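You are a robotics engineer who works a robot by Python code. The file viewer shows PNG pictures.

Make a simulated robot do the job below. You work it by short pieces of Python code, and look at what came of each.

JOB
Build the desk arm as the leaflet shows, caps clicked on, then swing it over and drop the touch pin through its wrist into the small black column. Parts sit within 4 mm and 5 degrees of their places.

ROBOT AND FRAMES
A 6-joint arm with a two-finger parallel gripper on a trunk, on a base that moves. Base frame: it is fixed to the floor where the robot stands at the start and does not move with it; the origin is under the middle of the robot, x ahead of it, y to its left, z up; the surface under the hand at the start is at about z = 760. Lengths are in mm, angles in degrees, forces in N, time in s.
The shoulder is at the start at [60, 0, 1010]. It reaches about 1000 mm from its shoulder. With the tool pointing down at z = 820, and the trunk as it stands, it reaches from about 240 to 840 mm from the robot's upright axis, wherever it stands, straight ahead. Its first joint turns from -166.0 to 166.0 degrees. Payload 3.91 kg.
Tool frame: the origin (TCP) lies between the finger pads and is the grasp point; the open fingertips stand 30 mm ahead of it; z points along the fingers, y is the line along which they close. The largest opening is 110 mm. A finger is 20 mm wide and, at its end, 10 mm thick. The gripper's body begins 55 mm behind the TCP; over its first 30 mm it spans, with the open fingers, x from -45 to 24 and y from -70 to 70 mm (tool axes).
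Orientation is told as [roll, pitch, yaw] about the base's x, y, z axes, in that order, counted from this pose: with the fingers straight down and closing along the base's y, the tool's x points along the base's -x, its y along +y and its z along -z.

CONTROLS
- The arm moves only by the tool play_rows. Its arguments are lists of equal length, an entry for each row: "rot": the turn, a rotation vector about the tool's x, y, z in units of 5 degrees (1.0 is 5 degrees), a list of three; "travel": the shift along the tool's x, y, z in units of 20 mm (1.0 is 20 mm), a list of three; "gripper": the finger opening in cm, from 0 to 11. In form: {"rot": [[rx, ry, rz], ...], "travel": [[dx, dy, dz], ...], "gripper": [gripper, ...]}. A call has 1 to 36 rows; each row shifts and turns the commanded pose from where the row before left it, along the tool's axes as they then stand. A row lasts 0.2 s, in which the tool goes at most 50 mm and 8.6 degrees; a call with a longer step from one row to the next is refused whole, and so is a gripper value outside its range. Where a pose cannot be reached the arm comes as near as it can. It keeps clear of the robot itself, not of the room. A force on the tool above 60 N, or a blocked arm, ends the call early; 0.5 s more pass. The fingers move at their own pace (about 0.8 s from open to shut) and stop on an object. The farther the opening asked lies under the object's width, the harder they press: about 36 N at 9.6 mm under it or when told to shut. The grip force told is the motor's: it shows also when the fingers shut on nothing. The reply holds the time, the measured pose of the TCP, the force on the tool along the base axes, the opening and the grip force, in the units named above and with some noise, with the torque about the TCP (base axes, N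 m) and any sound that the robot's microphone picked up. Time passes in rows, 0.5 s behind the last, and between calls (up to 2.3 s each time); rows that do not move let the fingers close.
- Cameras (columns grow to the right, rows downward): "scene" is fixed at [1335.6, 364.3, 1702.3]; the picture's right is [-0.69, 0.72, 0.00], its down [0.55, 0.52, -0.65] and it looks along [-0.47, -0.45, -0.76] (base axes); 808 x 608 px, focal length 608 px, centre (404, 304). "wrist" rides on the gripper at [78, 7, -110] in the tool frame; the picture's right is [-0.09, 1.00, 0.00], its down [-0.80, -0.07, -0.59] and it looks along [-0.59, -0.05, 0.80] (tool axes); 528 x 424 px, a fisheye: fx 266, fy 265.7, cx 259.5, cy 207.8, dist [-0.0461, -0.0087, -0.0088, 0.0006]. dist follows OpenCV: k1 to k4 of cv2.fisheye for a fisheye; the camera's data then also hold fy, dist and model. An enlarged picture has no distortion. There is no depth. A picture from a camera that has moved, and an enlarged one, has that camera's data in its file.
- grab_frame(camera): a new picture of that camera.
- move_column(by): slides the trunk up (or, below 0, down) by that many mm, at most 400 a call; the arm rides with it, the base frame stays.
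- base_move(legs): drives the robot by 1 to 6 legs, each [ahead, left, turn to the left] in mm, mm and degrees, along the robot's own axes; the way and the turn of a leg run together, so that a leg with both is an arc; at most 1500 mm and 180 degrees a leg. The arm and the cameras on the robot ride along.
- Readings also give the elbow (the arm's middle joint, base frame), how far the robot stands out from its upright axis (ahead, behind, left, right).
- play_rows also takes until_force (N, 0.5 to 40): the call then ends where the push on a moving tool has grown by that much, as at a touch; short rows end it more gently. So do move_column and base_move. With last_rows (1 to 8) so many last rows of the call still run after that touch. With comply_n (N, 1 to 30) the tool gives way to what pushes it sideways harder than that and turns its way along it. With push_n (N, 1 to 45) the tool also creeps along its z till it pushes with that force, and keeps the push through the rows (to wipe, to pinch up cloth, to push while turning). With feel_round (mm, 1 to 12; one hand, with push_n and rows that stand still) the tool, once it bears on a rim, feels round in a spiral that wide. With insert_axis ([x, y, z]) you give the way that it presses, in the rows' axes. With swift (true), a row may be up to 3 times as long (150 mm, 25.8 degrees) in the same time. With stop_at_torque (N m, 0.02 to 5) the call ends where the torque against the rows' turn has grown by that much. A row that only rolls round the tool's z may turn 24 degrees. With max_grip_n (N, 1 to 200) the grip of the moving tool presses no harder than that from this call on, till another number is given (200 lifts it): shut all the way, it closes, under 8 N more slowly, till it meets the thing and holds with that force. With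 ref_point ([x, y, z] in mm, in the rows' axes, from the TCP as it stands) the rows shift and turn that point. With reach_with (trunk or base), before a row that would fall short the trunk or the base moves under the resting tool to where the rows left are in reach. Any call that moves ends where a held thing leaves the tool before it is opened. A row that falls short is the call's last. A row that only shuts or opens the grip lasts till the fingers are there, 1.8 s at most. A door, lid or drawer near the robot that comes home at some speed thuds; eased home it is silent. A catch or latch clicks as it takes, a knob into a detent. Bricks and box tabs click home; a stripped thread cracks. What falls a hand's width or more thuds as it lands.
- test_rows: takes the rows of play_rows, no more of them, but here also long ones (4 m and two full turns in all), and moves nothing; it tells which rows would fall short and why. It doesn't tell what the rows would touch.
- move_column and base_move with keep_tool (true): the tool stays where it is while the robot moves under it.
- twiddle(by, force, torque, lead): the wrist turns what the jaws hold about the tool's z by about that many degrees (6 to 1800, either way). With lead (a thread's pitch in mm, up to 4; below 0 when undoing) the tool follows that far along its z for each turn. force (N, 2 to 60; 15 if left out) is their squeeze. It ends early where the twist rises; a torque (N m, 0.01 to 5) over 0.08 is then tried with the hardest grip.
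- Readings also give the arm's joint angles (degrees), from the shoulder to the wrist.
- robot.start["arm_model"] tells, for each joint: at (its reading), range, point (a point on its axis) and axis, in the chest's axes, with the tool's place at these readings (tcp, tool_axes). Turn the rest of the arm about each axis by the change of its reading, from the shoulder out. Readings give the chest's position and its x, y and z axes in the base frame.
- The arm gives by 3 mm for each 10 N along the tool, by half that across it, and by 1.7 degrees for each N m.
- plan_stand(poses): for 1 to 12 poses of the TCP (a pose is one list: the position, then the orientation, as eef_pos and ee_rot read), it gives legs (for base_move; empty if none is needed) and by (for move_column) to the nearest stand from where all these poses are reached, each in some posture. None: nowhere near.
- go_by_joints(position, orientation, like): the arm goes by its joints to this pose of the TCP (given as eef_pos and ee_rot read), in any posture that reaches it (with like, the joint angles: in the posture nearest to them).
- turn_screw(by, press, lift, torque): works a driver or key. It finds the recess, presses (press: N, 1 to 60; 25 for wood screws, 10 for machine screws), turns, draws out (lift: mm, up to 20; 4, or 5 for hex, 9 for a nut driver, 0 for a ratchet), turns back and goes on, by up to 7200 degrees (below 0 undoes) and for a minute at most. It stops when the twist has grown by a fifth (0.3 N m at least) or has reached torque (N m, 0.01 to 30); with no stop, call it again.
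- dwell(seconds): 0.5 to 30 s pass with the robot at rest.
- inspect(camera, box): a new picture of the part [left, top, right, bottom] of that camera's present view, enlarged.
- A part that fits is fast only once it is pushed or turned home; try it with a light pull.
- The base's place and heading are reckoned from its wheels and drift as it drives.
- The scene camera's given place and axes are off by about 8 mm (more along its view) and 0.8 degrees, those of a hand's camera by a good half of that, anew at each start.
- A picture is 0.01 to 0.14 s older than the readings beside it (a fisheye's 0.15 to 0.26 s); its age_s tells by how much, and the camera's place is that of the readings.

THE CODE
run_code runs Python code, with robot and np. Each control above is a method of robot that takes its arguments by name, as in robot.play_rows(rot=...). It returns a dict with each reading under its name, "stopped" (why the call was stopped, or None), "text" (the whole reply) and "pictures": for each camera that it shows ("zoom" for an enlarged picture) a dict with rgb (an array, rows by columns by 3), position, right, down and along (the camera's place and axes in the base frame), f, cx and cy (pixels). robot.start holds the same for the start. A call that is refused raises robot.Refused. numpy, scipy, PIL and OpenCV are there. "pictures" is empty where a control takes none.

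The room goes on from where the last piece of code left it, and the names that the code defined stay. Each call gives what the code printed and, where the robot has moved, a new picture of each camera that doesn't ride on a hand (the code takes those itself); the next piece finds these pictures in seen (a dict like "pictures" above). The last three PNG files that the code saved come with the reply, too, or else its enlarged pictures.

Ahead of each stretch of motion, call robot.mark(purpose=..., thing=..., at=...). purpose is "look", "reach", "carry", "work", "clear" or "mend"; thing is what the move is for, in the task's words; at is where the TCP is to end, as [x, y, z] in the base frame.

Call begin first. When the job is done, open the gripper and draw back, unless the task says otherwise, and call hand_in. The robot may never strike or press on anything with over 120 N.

Request:
begin()

```text
The code runs in /workdir/runs/start0.
time_s: 0.0
eef_pos: [447.2, 227.8, 1068.7]
ee_rot: [0.1, -0.1, 0.0]
ft_force: [0.6, -0.8, 0.2]
wrist_torque: [-0.01, 0.02, 0.01]
finger_gap: 110.1
grip_force: 0.1
joint angles: [-38.8, 21.8, 0.0, 85.1, 0.0, 73.0, 38.8]
elbow: [147.9, 72.1, 1430.1]
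trunk travel left (down, up): [-425.0, 115.0]
robot x, y, heading: [0.3, 3.4, 0.3]
stands out: [497.0, 280.0, 332.0, 280.0]
chest position: [0.8, 0.9, 1009.4]
chest axes: [[1.0, 0.0, -0.0006], [0.0, 1.0, -0.0008], [0.0006, 0.0008, 1.0]]
at 0 s; pictures: scene
```

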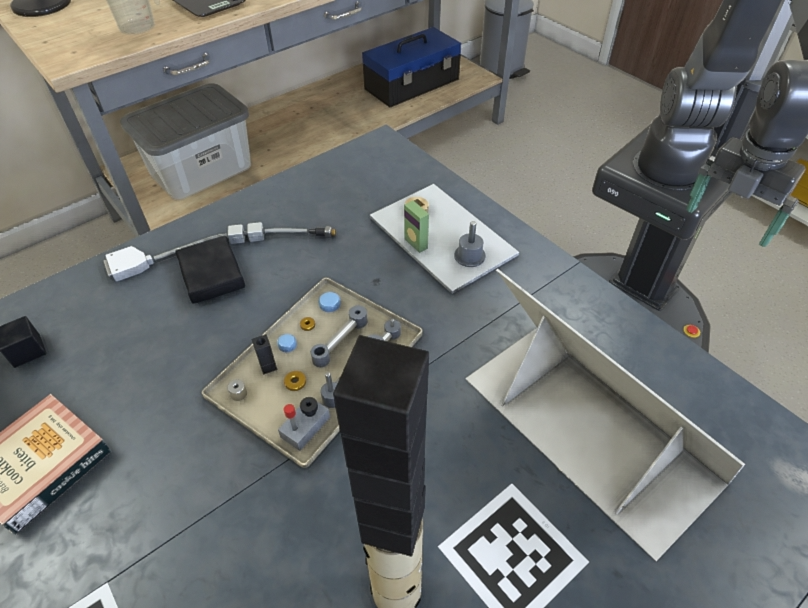

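```python
print(robot.start.keys())
for k,v in robot.start.items():
    if k!='pictures': print(k, v)
from PIL import Image
def save(p,name): Image.fromarray(p['rgb']).save(name)
z=robot.inspect(camera='scene',box=[190,260,440,480]); save(z['pictures']['zoom'],'a.png')
print({k:v for k,v in z['pictures']['zoom'].items() if k!='rgb'}, z['pictures']['zoom']['rgb'].shape)
z=robot.inspect(camera='scene',box=[360,170,530,300]); save(z['pictures']['zoom'],'b.png')
w=robot.grab_frame(camera='wrist'); save(w['pictures']['wrist'],'c.png')
print({k:v for k,v in w['pictures']['wrist'].items() if k!='rgb'})
```

```text
dict_keys(['stopped', 'text', 'time_s', 'eef_pos', 'ee_rot', 'ft_force', 'wrist_torque', 'finger_gap', 'grip_force', 'joint angles', 'elbow', 'trunk travel left (down, up)', 'robot x, y, heading', 'stands out', 'chest position', 'chest axes', 'pictures', 'arm_model'])
stopped None
text time_s: 0.0
eef_pos: [447.2, 227.8, 1068.7]
ee_rot: [0.1, -0.1, 0.0]
ft_force: [0.6, -0.8, 0.2]
wrist_torque: [-0.01, 0.02, 0.01]
finger_gap: 110.1
grip_force: 0.1
joint angles: [-38.8, 21.8, 0.0, 85.1, 0.0, 73.0, 38.8]
elbow: [147.9, 72.1, 1430.1]
trunk travel left (down, up): [-425.0, 115.0]
robot x, y, heading: [0.3, 3.4, 0.3]
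stands out: [497.0, 280.0, 332.0, 280.0]
chest position: [0.8, 0.9, 1009.4]
chest axes: [[1.0, 0.0, -0.0006], [0.0, 1.0, -0.0008], [0.0006, 0.0008, 1.0]]
time_s 0.0
eef_pos [447.2, 227.8, 1068.7]
ee_rot [0.1, -0.1, 0.0]
ft_force [0.6, -0.8, 0.2]
wrist_torque [-0.01, 0.02, 0.01]
finger_gap 110.1
grip_force 0.1
joint angles [-38.8, 21.8, 0.0, 85.1, 0.0, 73.0, 38.8]
elbow [147.9, 72.1, 1430.1]
trunk travel left (down, up) [-425.0, 115.0]
robot x, y, heading [0.3, 3.4, 0.3]
stands out [497.0, 280.0, 332.0, 280.0]
chest position [0.8, 0.9, 1009.4]
chest axes [[1.0, 0.0, -0.0006], [0.0, 1.0, -0.0008], [0.0006, 0.0008, 1.0]]
arm_model {'at': [-38.82, 21.83, 0.0, 85.14, 0.0, 73.03, 38.81], 'range': [[-164.0, 164.0], [-84.0, 118.0], [0.0, 0.0], [2.0, 152.0], [-164.0, 164.0], [-115.0, 115.0], [-172.0, 172.0]], 'point': [[59.5, -0.6, -179.8], [59.4, -0.8, 0.2], [96.7, 29.2, 119.9], [147.6, 70.0, 418.0], [222.1, 130.0, 336.7], [445.4, 226.1, 265.4], [445.4, 226.2, 195.4]], 'axis': [[0.0006, 0.0008, -1.0], [-0.6268, 0.7792, 0.0002], [0.0, 0.0, 0.0], [-0.6268, 0.7792, 0.0002], [0.7454, 0.5997, -0.291], [-0.6268, 0.7792, 0.0002], [0.0006, 0.0007, -1.0]], 'slides': [False, False, False, False, False, False, False], 'tcp': [445.5, 226.3, 60.4], 'tool_axes': [[-1.0, -0.0001, -0.0006], [-0.0001, 1.0, 0.0007], [0.0006, 0.0007, -1.0]]}
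{'position': array([1335.6,  364.3, 1702.3]), 'right': array([-0.6912,  0.7227,  0.    ]), 'down': array([ 0.5468,  0.5229, -0.6539]), 'along': array([-0.4726, -0.452 , -0.7566]), 'f': 1680.6, 'cx': 650.0, 'cy': 121.6, 'age_s': 0.041} (608, 808, 3)
{'position': array([ 368.3,  234.8, 1179.5]), 'right': array([8.830e-02, 9.961e-01, 7.000e-04]), 'down': array([ 0.8015, -0.0715,  0.5936]), 'along': array([ 0.5914, -0.0519, -0.8048]), 'f': 266.0, 'cx': 259.5, 'cy': 207.8, 'fy': 265.7, 'dist': array([-0.0461, -0.0087, -0.0088,  0.0006]), 'model': 'fisheye', 'age_s': 0.17}
at 0 s; pictures: a.png, b.png, c.png
```

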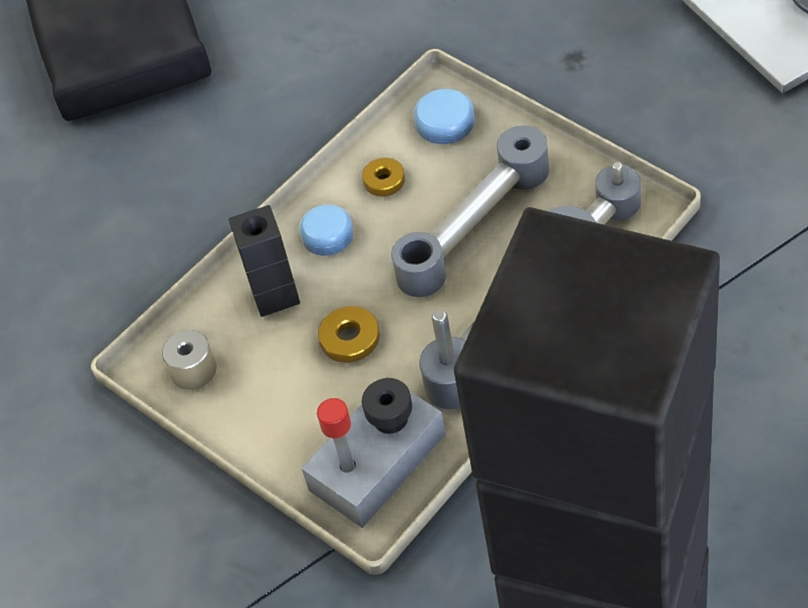

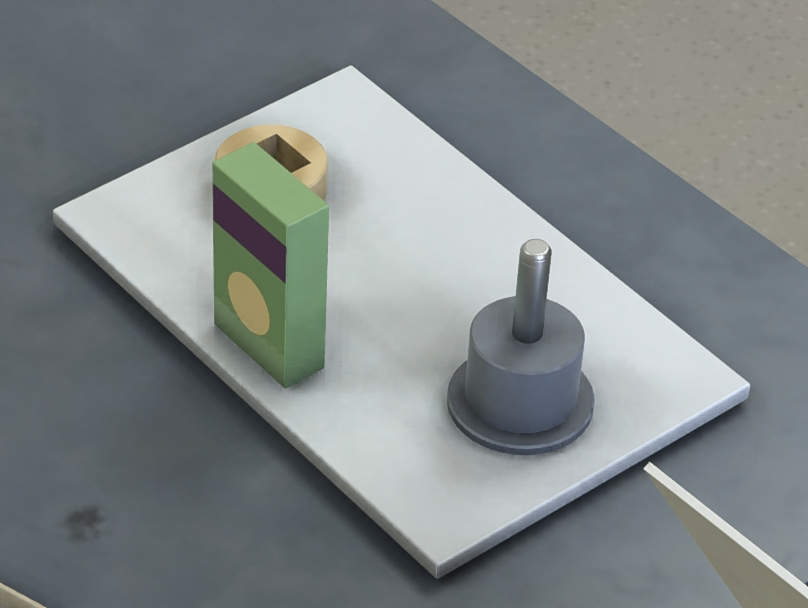

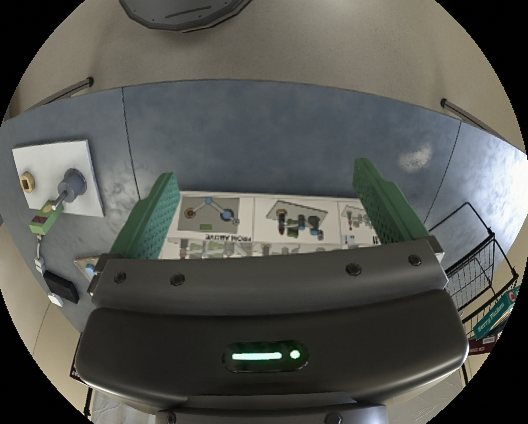

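```python
z=robot.inspect(camera='wrist',box=[160,170,390,280]); p=z['pictures']['zoom']; Image.fromarray(p['rgb'][::-1,::-1]).save('a.png')
print({k:v for k,v in p.items() if k!='rgb'}, p['rgb'].shape)
z=robot.inspect(camera='wrist',box=[0,120,140,320]); p=z['pictures']['zoom']; Image.fromarray(p['rgb'][::-1,::-1]).save('b.png')
z=robot.inspect(camera='scene',box=[440,250,808,580]); save(z['pictures']['zoom'],'c.png')
```

```text
{'position': array([ 368.3,  234.8, 1179.5]), 'right': array([8.830e-02, 9.961e-01, 7.000e-04]), 'down': array([ 0.8015, -0.0715,  0.5936]), 'along': array([ 0.5914, -0.0519, -0.8048]), 'f': 544.7, 'cx': 222.2, 'cy': 222.5, 'age_s': 0.17} (528, 528, 3)
at 0 s; pictures: a.png, b.png, c.png
```

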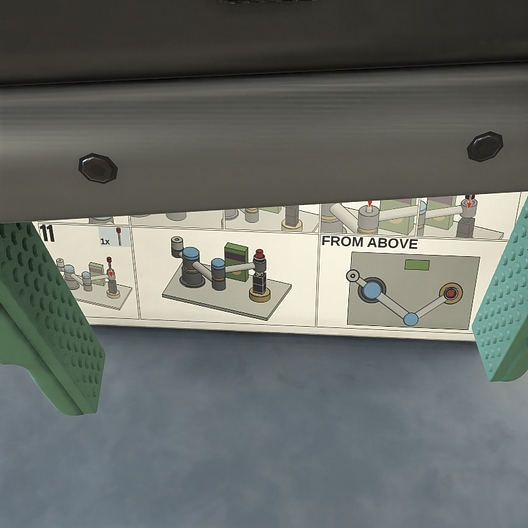

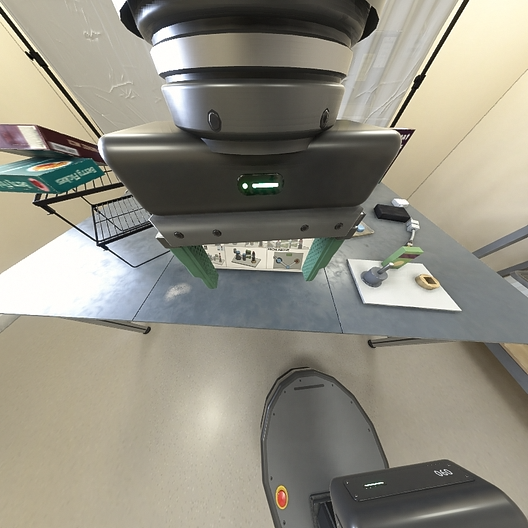

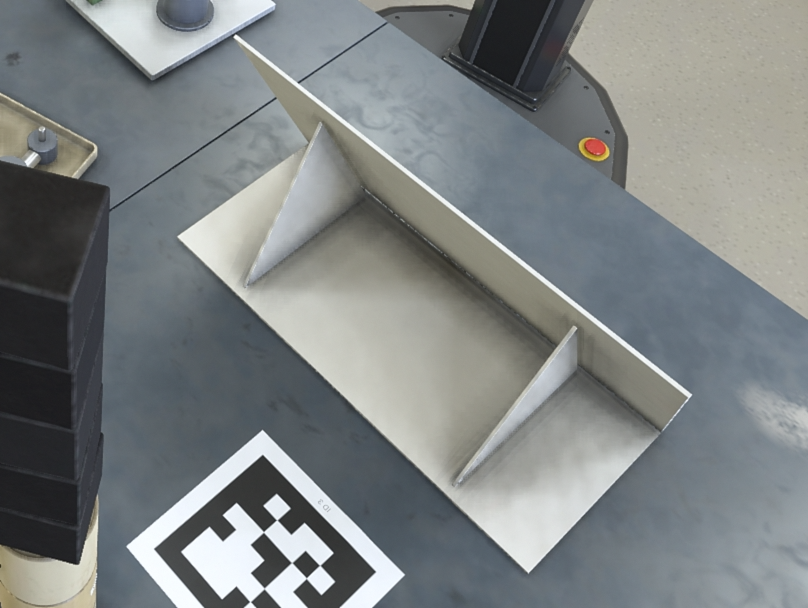

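```python
import cv2
from scipy.spatial.transform import Rotation as Rot
S0=robot.start['pictures']['scene']
def ray(p,u,v):
    if p.get('model')=='fisheye':
        K=np.array([[p['f'],0,p['cx']],[0,p['fy'],p['cy']],[0,0,1.]])
        x,y=cv2.fisheye.undistortPoints(np.array([[[u,v]]],float),K,np.array(p['dist'],float))[0,0]
    else:
        x=(u-p['cx'])/p['f']; y=(v-p['cy'])/p['f']
    d=x*np.array(p['right'])+y*np.array(p['down'])+np.array(p['along'])
    return np.array(p['position'],float), d/np.linalg.norm(d)
def atz(p,u,v,z):
    o,d=ray(p,u,v); return o+d*(z-o[2])/d[2]
def proj(p,X):
    X=np.atleast_2d(np.array(X,float))-p['position']
    c=np.stack([X@p['right'],X@p['down'],X@p['along']],1)
    if p.get('model')=='fisheye':
        r=np.hypot(c[:,0],c[:,1]); th=np.arctan2(r,c[:,2]); k=p['dist']
        td=th*(1+k[0]*th**2+k[1]*th**4+k[2]*th**6+k[3]*th**8)
        return np.stack([p['cx']+p['f']*td*c[:,0]/r,p['cy']+p['fy']*td*c[:,1]/r],1).squeeze()
    return np.stack([p['cx']+p['f']*c[:,0]/c[:,2],p['cy']+p['f']*c[:,1]/c[:,2]],1).squeeze()
np.set_printoptions(precision=1,suppress=True,linewidth=150)
for n,(u,v,z) in dict(pl1=(434,184,768),pl2=(371,215,768),pl3=(453,290,768),pl4=(519,252,768),post=(470,258,768),sock=(418,207,780),
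  tr1=(326,278,775),tr2=(423,331,775),tr3=(305,467,775),tr4=(202,392,775),lf1=(466,378,762),lf2=(656,559,762),lf3=(731,483,762),lf4=(533,330,762),tower=(395,600,760),edge=(578,263,760),edge2=(388,126,760),green=(418,248,768)).items():
    print(n,atz(S0,u,v,z))
for z in (860,900,940,980): print(z,atz(S0,497,270,z),atz(S0,745,465,z))
for z in (1000,1050,1100,1150,1200,1250): print(z,atz(S0,384,372,z))
```

```text
pl1 [ 420.6 -409.2  768. ]
pl2 [ 607.4 -438.3  768. ]
pl3 [ 654.1 -147.   768. ]
pl4 [ 468.8 -115.8  768. ]
post [ 557.4 -181.5  768. ]
sock [ 521.5 -369.2  780. ]
tr1 [ 817.2 -357.4  775. ]
tr2 [ 780.9 -115.1  775. ]
tr3 [1123.1  -63.1  775. ]
tr4 [1157.1 -307.2  775. ]
lf1 [799.7  10.4 762. ]
lf2 [852.4 425.2 762. ]
lf3 [658.6 454.  762. ]
lf4 [621.5  33.1 762. ]
tower [1163.6  181.8  760. ]
edge [400.3  -6.6 760. ]
edge2 [ 311.1 -676.2  760. ]
green [ 612.6 -284.4  768. ]
860 [623.3 -69.4 860. ] [687.4 447.4 860. ]
900 [657.2 -48.8 900. ] [718.2 443.4 900. ]
940 [691.  -28.2 940. ] [749.  439.5 940. ]
980 [724.8  -7.6 980. ] [779.8 435.5 980. ]
1000 [1006.6   11.1 1000. ]
1050 [1030.    36.2 1050. ]
1100 [1053.4   61.4 1100. ]
1150 [1076.8   86.5 1150. ]
1200 [1100.3  111.7 1200. ]
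1250 [1123.7  136.8 1250. ]
at 0 s; pictures: none, as the robot has not moved
```

```python
R0=np.diag([-1.,1,-1])
def Rof(rpy): return Rot.from_euler('xyz',rpy,degrees=True).as_matrix()@R0
def rpyof(R): return Rot.from_matrix(R@R0.T).as_euler('xyz',degrees=True)
ST={'last':robot.start,'grip':11.0}
def cur():
    r=ST['last']; return np.array(r['eef_pos'],float),Rof(r['ee_rot'])
def show(r):
    print('t',r['time_s'],'pos',r['eef_pos'],'rot',r['ee_rot'],'F',r['ft_force'],'T',r['wrist_torque'],'gap',r['finger_gap'],'gf',r['grip_force'],'stop',r['stopped'])
    known=('time_s','eef_pos','ee_rot','ft_force','wrist_torque','finger_gap','grip_force','elbow','trunk travel','stands out','chest','robot x')
    for l in r['text'].split('\n'):
        if not l.startswith(known): print('   ',l)
def rows_from(poses,p,R):
    rot=[];tr=[]
    for q,Q in poses:
        tr.append((R.T@(q-p)/20).tolist()); rot.append((Rot.from_matrix(R.T@Q).as_rotvec(degrees=True)/5).tolist()); p,R=q,Q
    return rot,tr
def path(wps,p=None,R=None,v=42,w=7.5,blend=25,ease=True):
    """wps: list of (pos,R). returns sampled poses along a corner-rounded path"""
    if p is None: p,R=cur()
    P=[np.array(p,float)]+[np.array(a,float) for a,_ in wps]; Rs=[R]+[b for _,b in wps]
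    # dense polyline, parametrised by cost (rows)
    pts=[];qs=[];s=[]
    cum=0
    rv=[np.zeros(3)]
    for i in range(len(P)-1):
        ang=Rot.from_matrix(Rs[i].T@Rs[i+1]).as_rotvec()
        c=max(np.linalg.norm(P[i+1]-P[i])/v,np.degrees(np.linalg.norm(ang))/w,1e-3)
        n=max(2,int(c*40))
        for t in np.arange(n)/n:
            pts.append(P[i]+(P[i+1]-P[i])*t); qs.append(Rs[i]@Rot.from_rotvec(ang*t).as_matrix()); s.append(cum+c*t)
        cum+=c
    pts.append(P[-1]);qs.append(Rs[-1]);s.append(cum)
    pts=np.array(pts);s=np.array(s)
    if len(P)>2 and blend>0:
        h=blend/v; sm=pts.copy()
        for i in range(len(s)):
            hh=min(h,s[i],cum-s[i])
            if hh>1e-6:
                ss=np.linspace(s[i]-hh,s[i]+hh,15); sm[i]=[np.interp(ss,s,pts[:,k]).mean() for k in range(3)]
        pts=sm
    if ease:
        n=int(np.ceil(cum+1.4)); sp=np.ones(n)
        if n>=3: sp[0]=0.5; sp[-1]=0.35
        if n>=5: sp[-2]=0.75
        ts=np.cumsum(sp)/sp.sum()*cum
    else:
        n=int(np.ceil(cum)); ts=np.arange(1,n+1)/n*cum
    out=[]
    for t in ts:
        i=min(np.searchsorted(s,t-1e-9),len(s)-1)
        out.append((np.array([np.interp(t,s,pts[:,k]) for k in range(3)]),qs[i]))
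    out[-1]=(P[-1],Rs[-1])
    return out
def go(wps,grip=None,v=42,w=7.5,blend=25,ease=True,hold=0,test=False,quiet=False,start=None,gstart=0,**kw):
    p,R=cur() if start is None else start
    poses=path(wps,p,R,v,w,blend,ease)
    poses+= [poses[-1]]*hold
    rot,tr=rows_from(poses,p,R)
    g=ST['grip'] if grip is None else grip
    gs=[ST['grip'] if i<gstart else g for i in range(len(rot))]
    if test:
        r=robot.test_rows(rot=rot[:36],travel=tr[:36],gripper=gs[:36]); print(len(rot),r['text']); return r
    for i in range(0,len(rot),36):
        r=robot.play_rows(rot=rot[i:i+36],travel=tr[i:i+36],gripper=gs[i:i+36],**kw)
        ST['last']=r; ST['grip']=gs[min(i+35,len(gs)-1)]
        if r['stopped']: break
    if not quiet: show(r)
    return r
Rl=Rof([0,-42,0])
go([([490,205,1160],Rl)],test=True)
robot.mark(purpose='look',thing='leaflet',at=[490,205,1160])
r=go([([490,205,1160],Rl)])
w=robot.grab_frame(camera='wrist'); W1=w['pictures']['wrist']; save(W1,'a.png')
```

```text
7 every row is in reach
t 2.4 pos [490.5, 207.3, 1162.4] rot [-0.4, -41.7, 0.1] F [0.4, -0.3, -0.2] T [0.01, -0.01, 0.0] gap 110.1 gf 0.0 stop None
    joint angles: [-43.2, 9.0, 0.0, 100.6, -40.3, 45.2, 65.9]
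    joints allow a turn about the tool's z of: [100.0, -230.0]
at 2 s; pictures: scene, a.png
```

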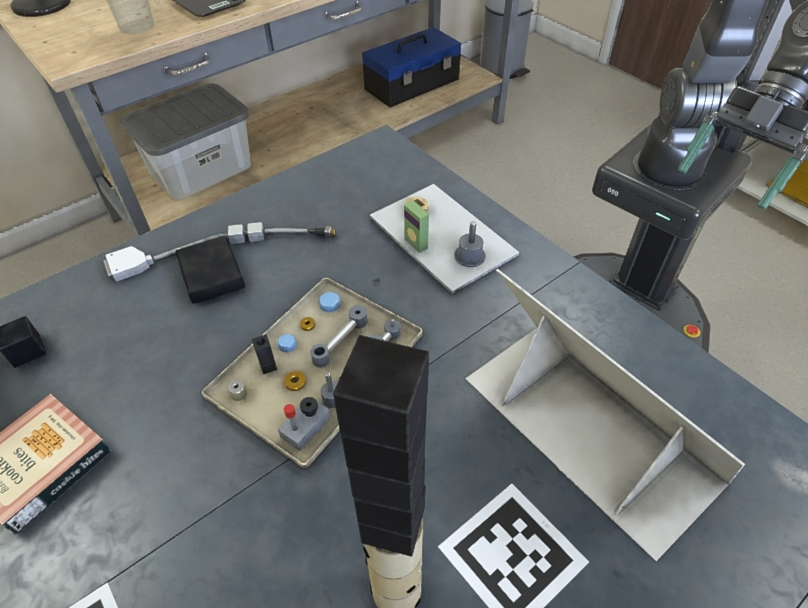

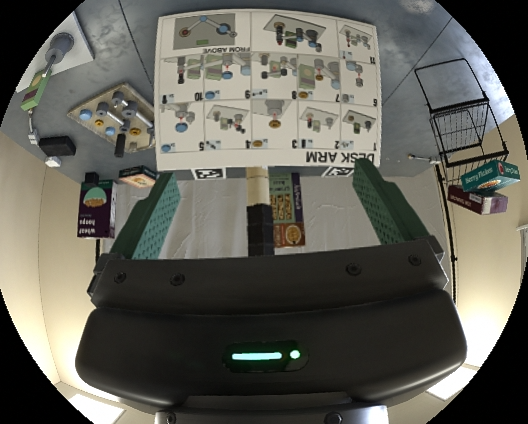

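```python
def zoomw(box,name=None,flip=True,scale=1.5):
    z=robot.inspect(camera='wrist',box=[int(b) for b in box]); p=z['pictures']['zoom']
    if name:
        im=Image.fromarray(p['rgb'][::-1,::-1] if flip else p['rgb'])
        if scale!=1: im=im.resize((int(im.width*scale),int(im.height*scale)),Image.LANCZOS)
        im.save(name)
    return p
Z1=zoomw([150,5,385,175],'a.png',scale=2)
Z2=zoomw([290,85,385,160],'b.png',scale=2)
Z3=zoomw([225,85,315,160],'c.png',scale=2)
print(Z1['f'],Z2['f'],Z3['f'])
```

```text
391.9 1155.3 1408.9
at 2 s; pictures: a.png, b.png, c.png
```

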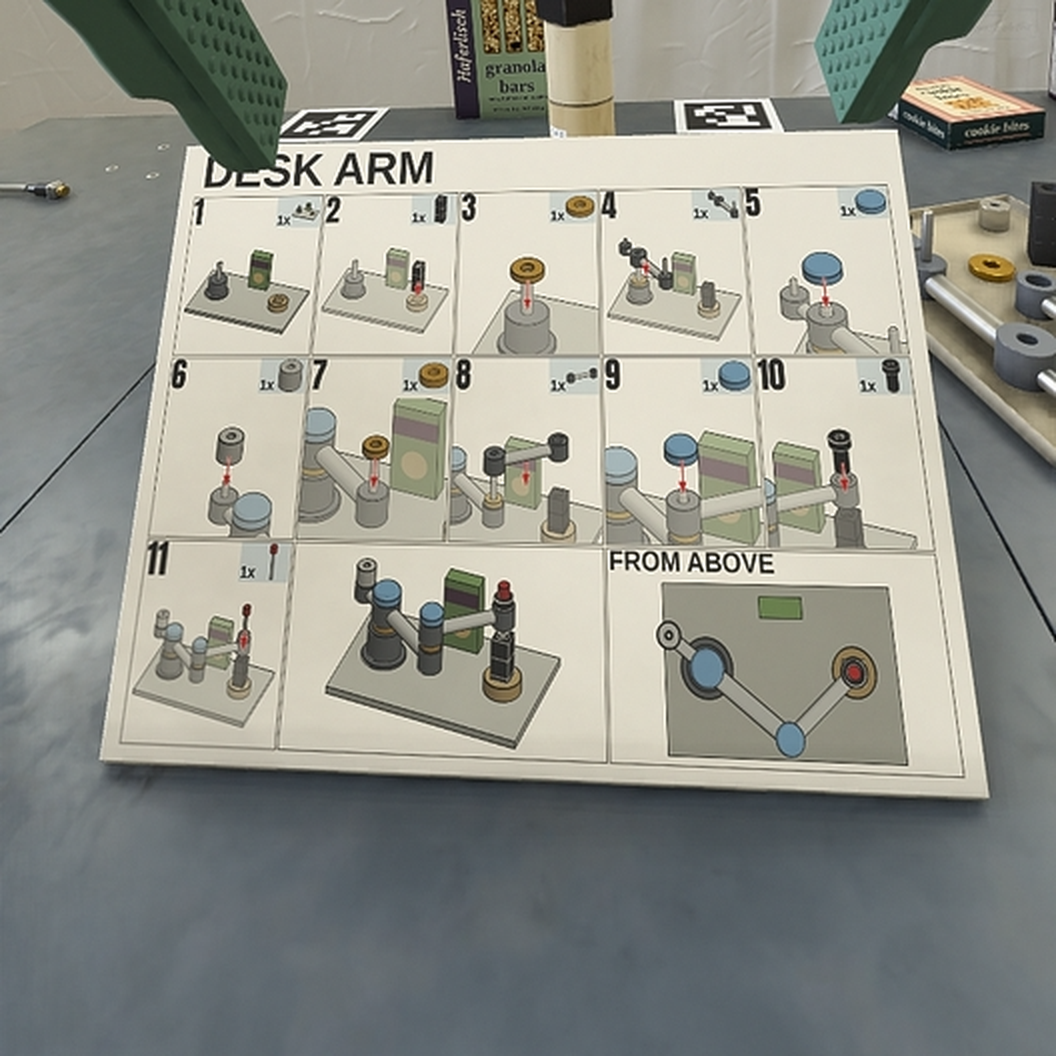

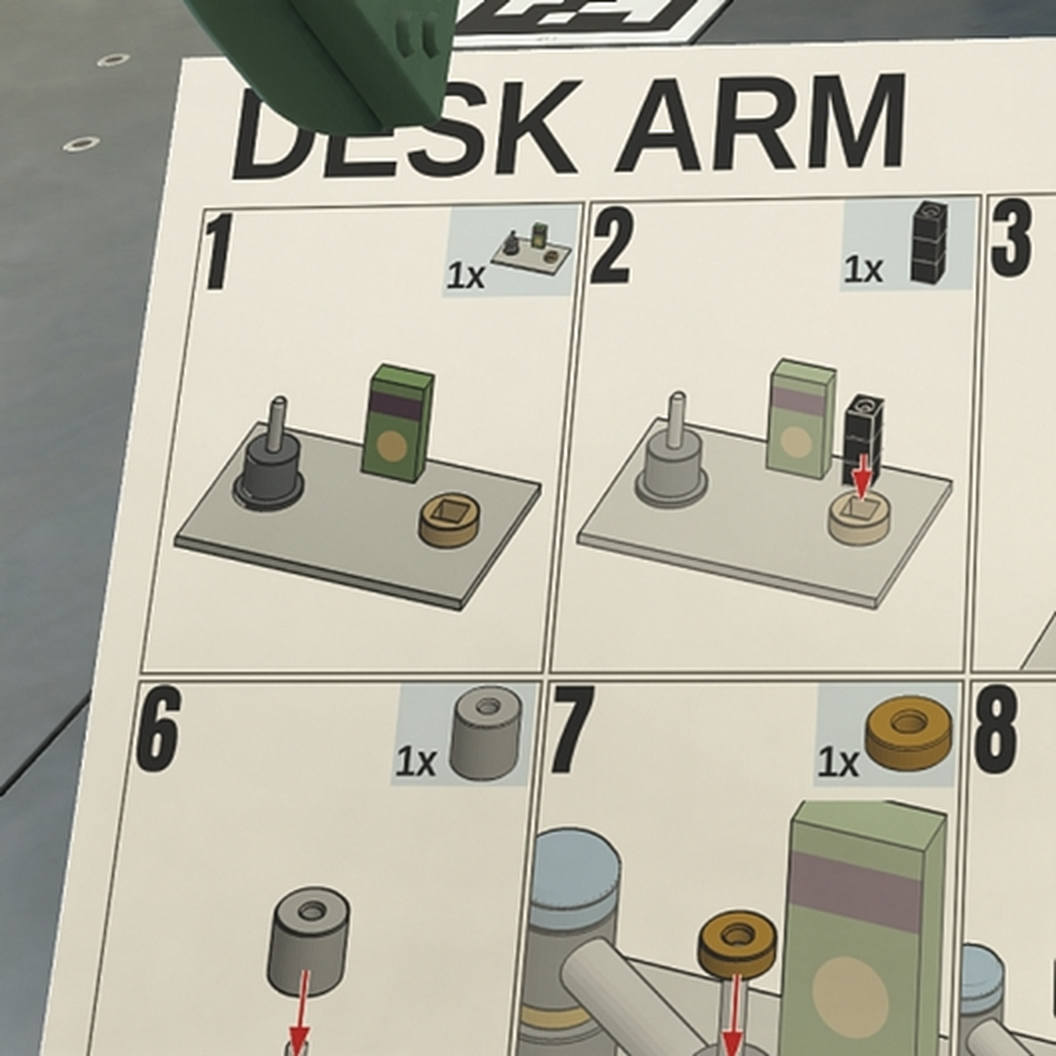

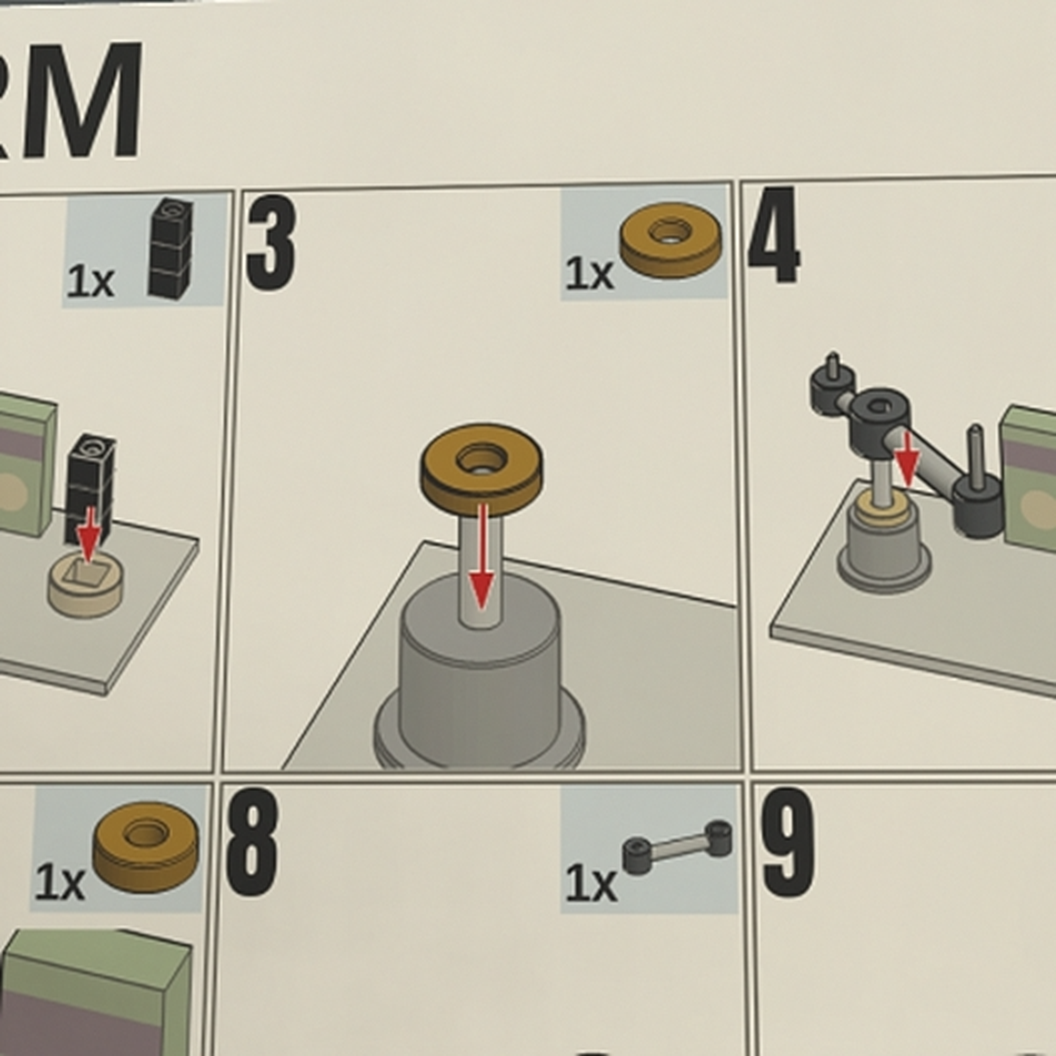

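```python
Z4=zoomw([160,90,255,155],'a.png',scale=2)
Z5=zoomw([240,40,340,110],'b.png',scale=2)
Z6=zoomw([158,45,255,110],'c.png',scale=2)
```

```text
at 2 s; pictures: a.png, b.png, c.png
```

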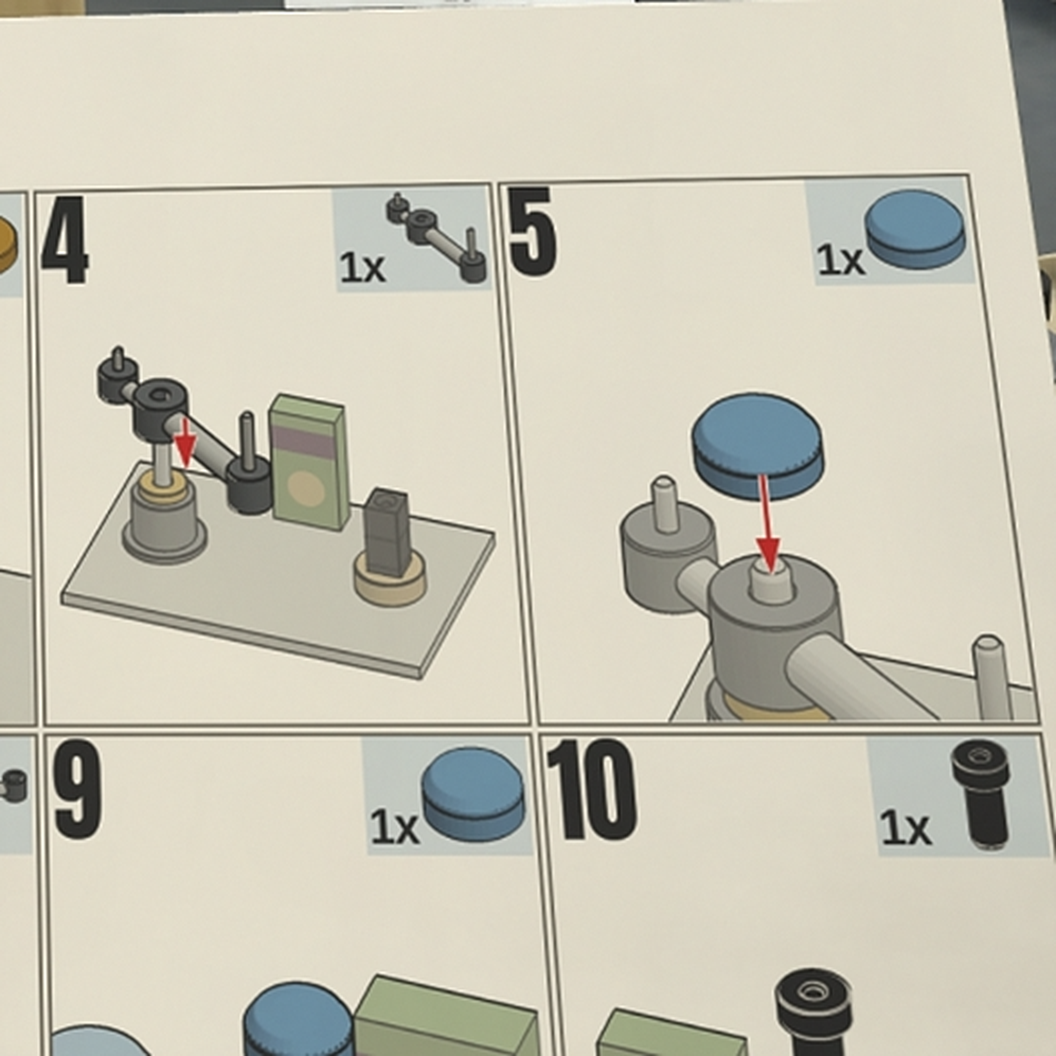

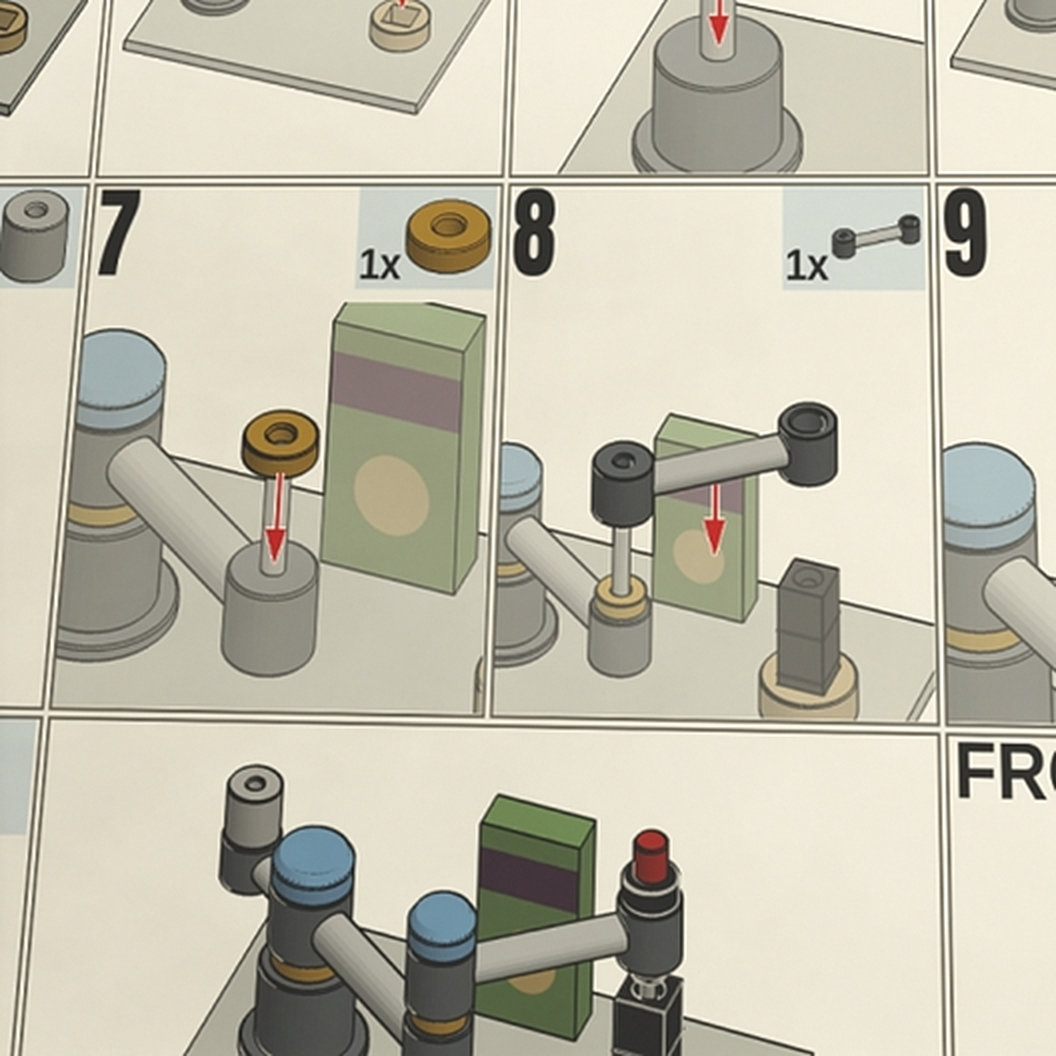

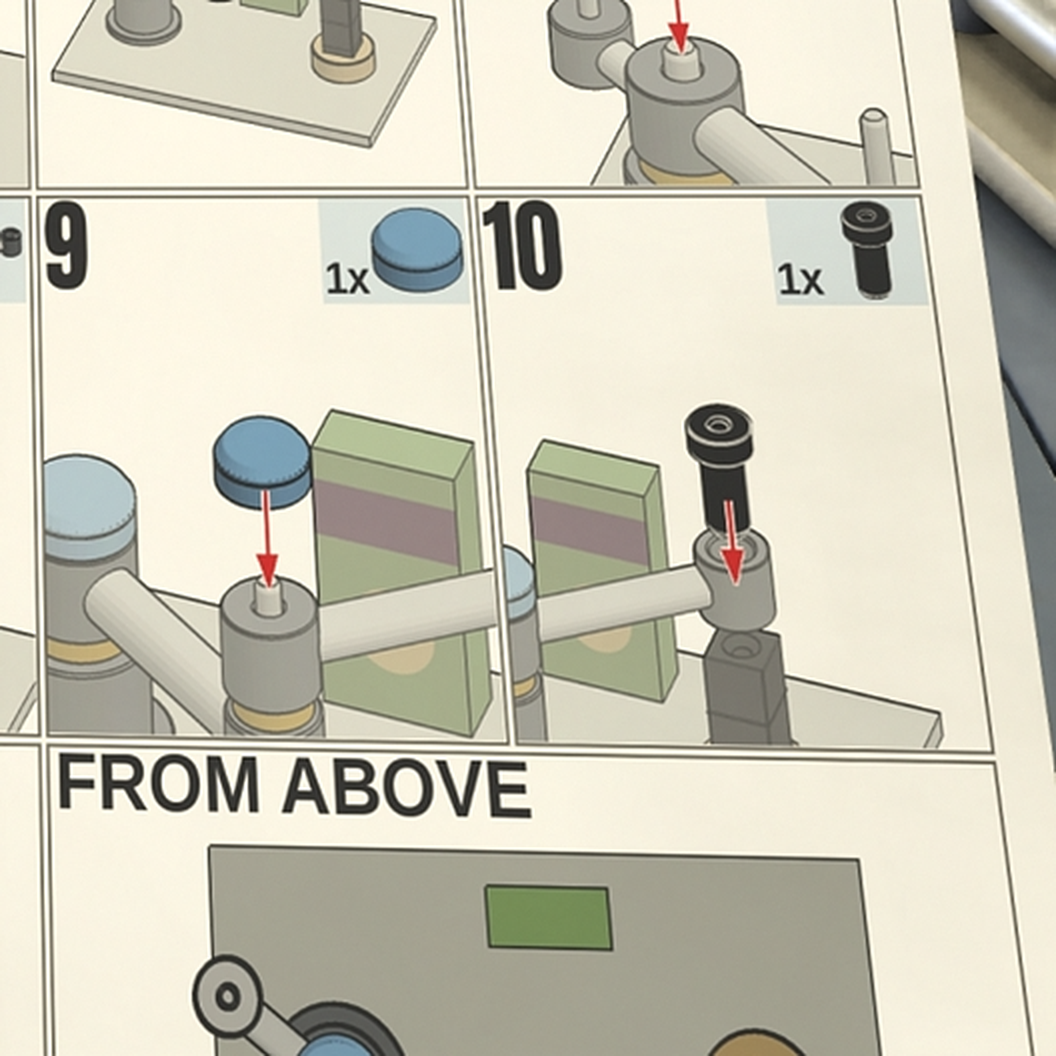

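```python
Z7=zoomw([250,10,335,60],'a.png',scale=2)
Z8=zoomw([162,10,250,58],'b.png',scale=2)
Z9=zoomw([325,18,382,70],'c.png',scale=2)
```

```text
at 2 s; pictures: a.png, b.png, c.png
```

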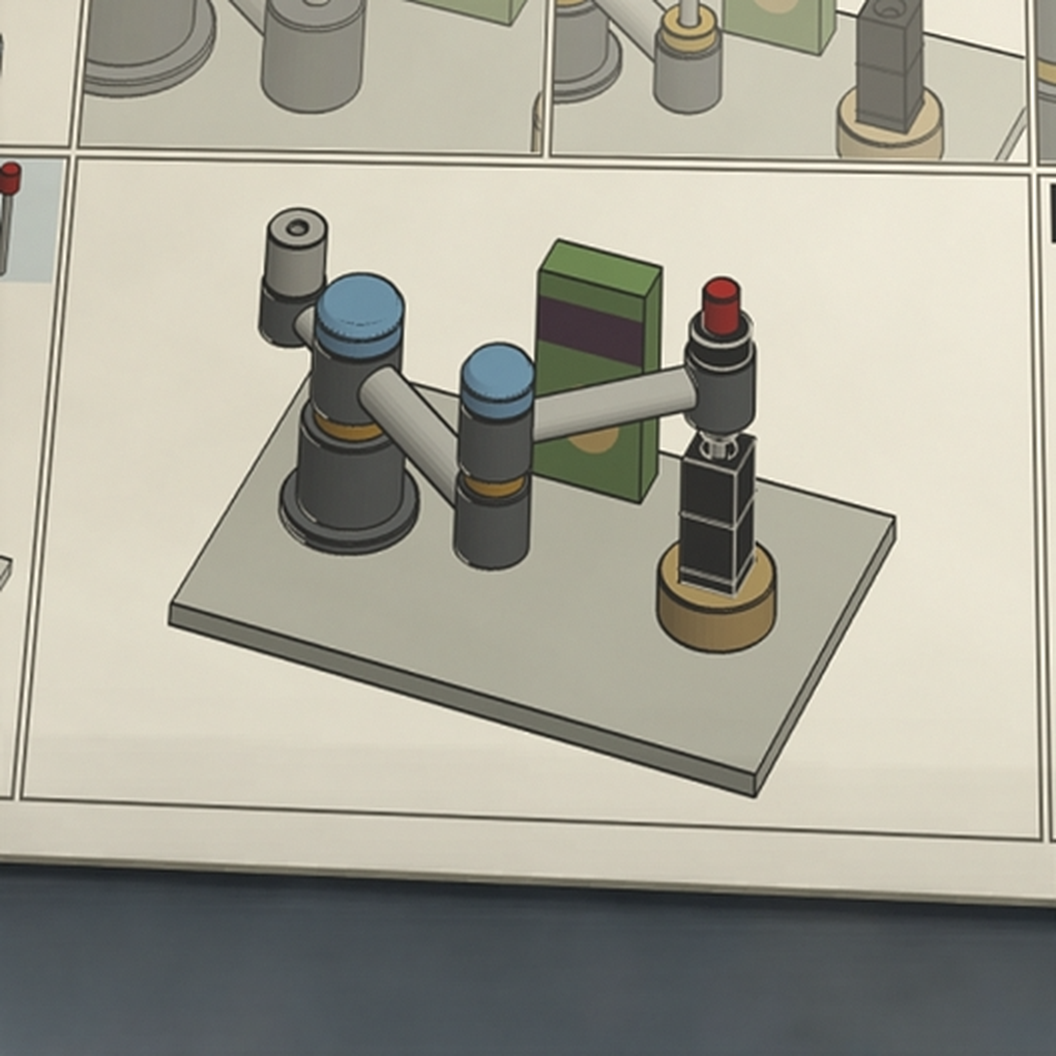

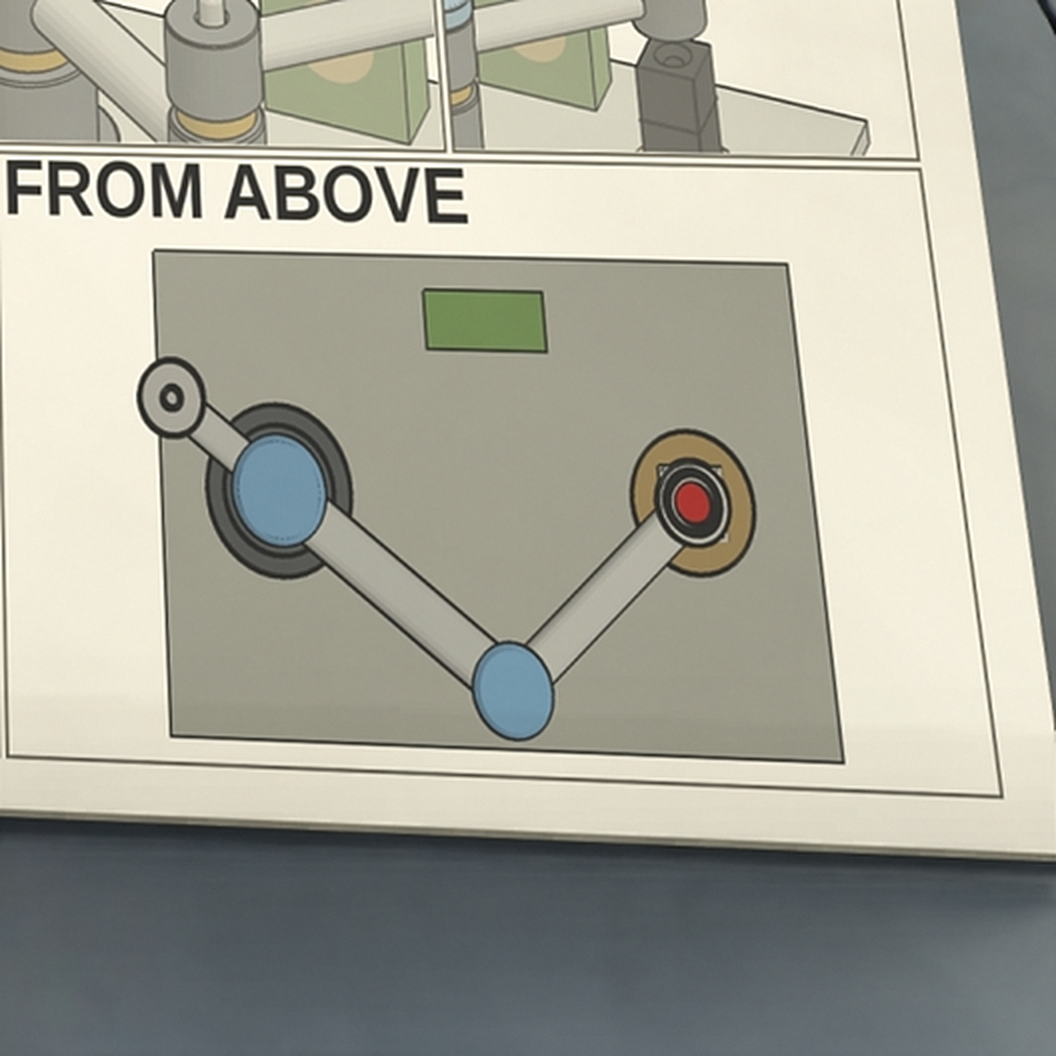

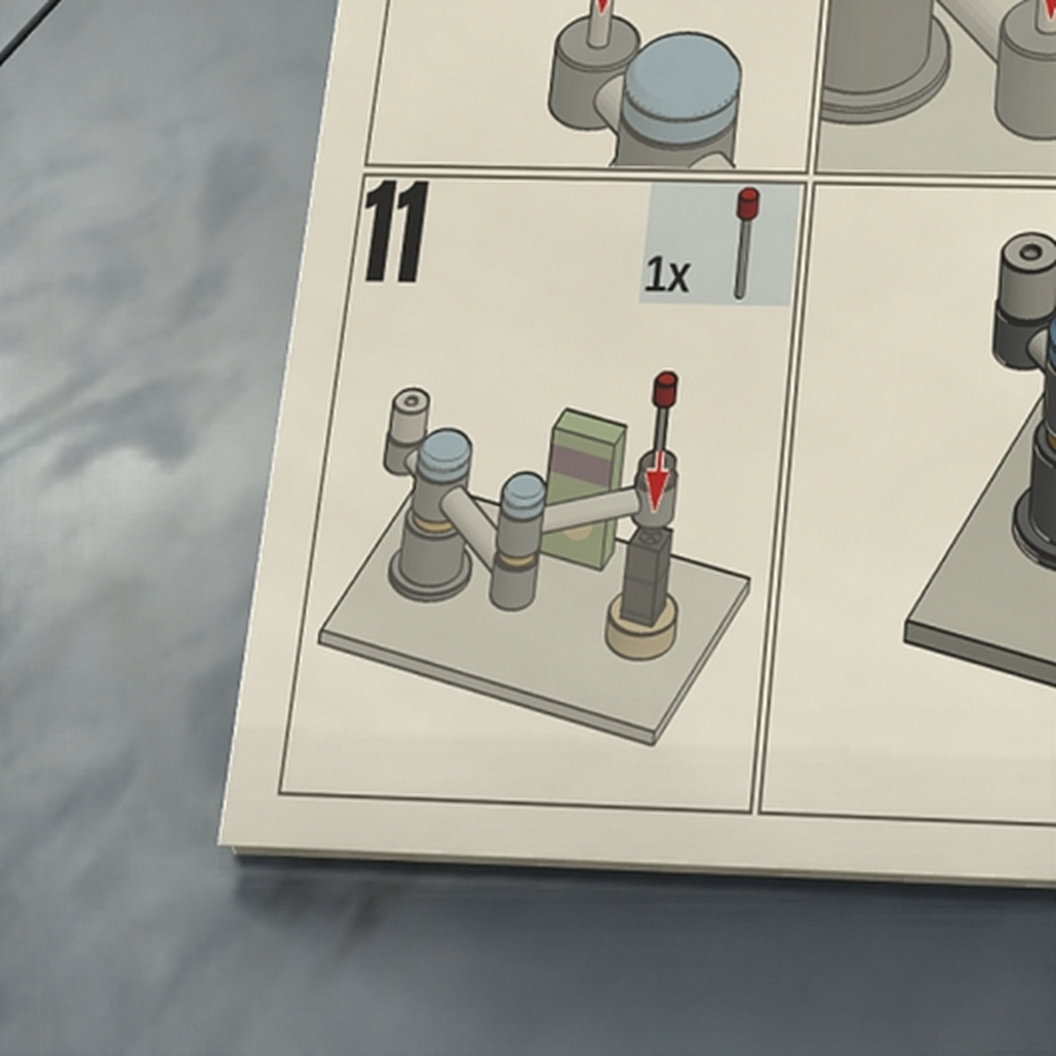

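```python
ZT=zoomw([68,80,165,165],'a.png',scale=2)
ZP=zoomw([15,15,100,120],'b.png',scale=2)
z=robot.inspect(camera='scene',box=[540,100,808,380]); save(z['pictures']['zoom'],'c.png')
```

```text
at 2 s; pictures: a.png, b.png, c.png
```

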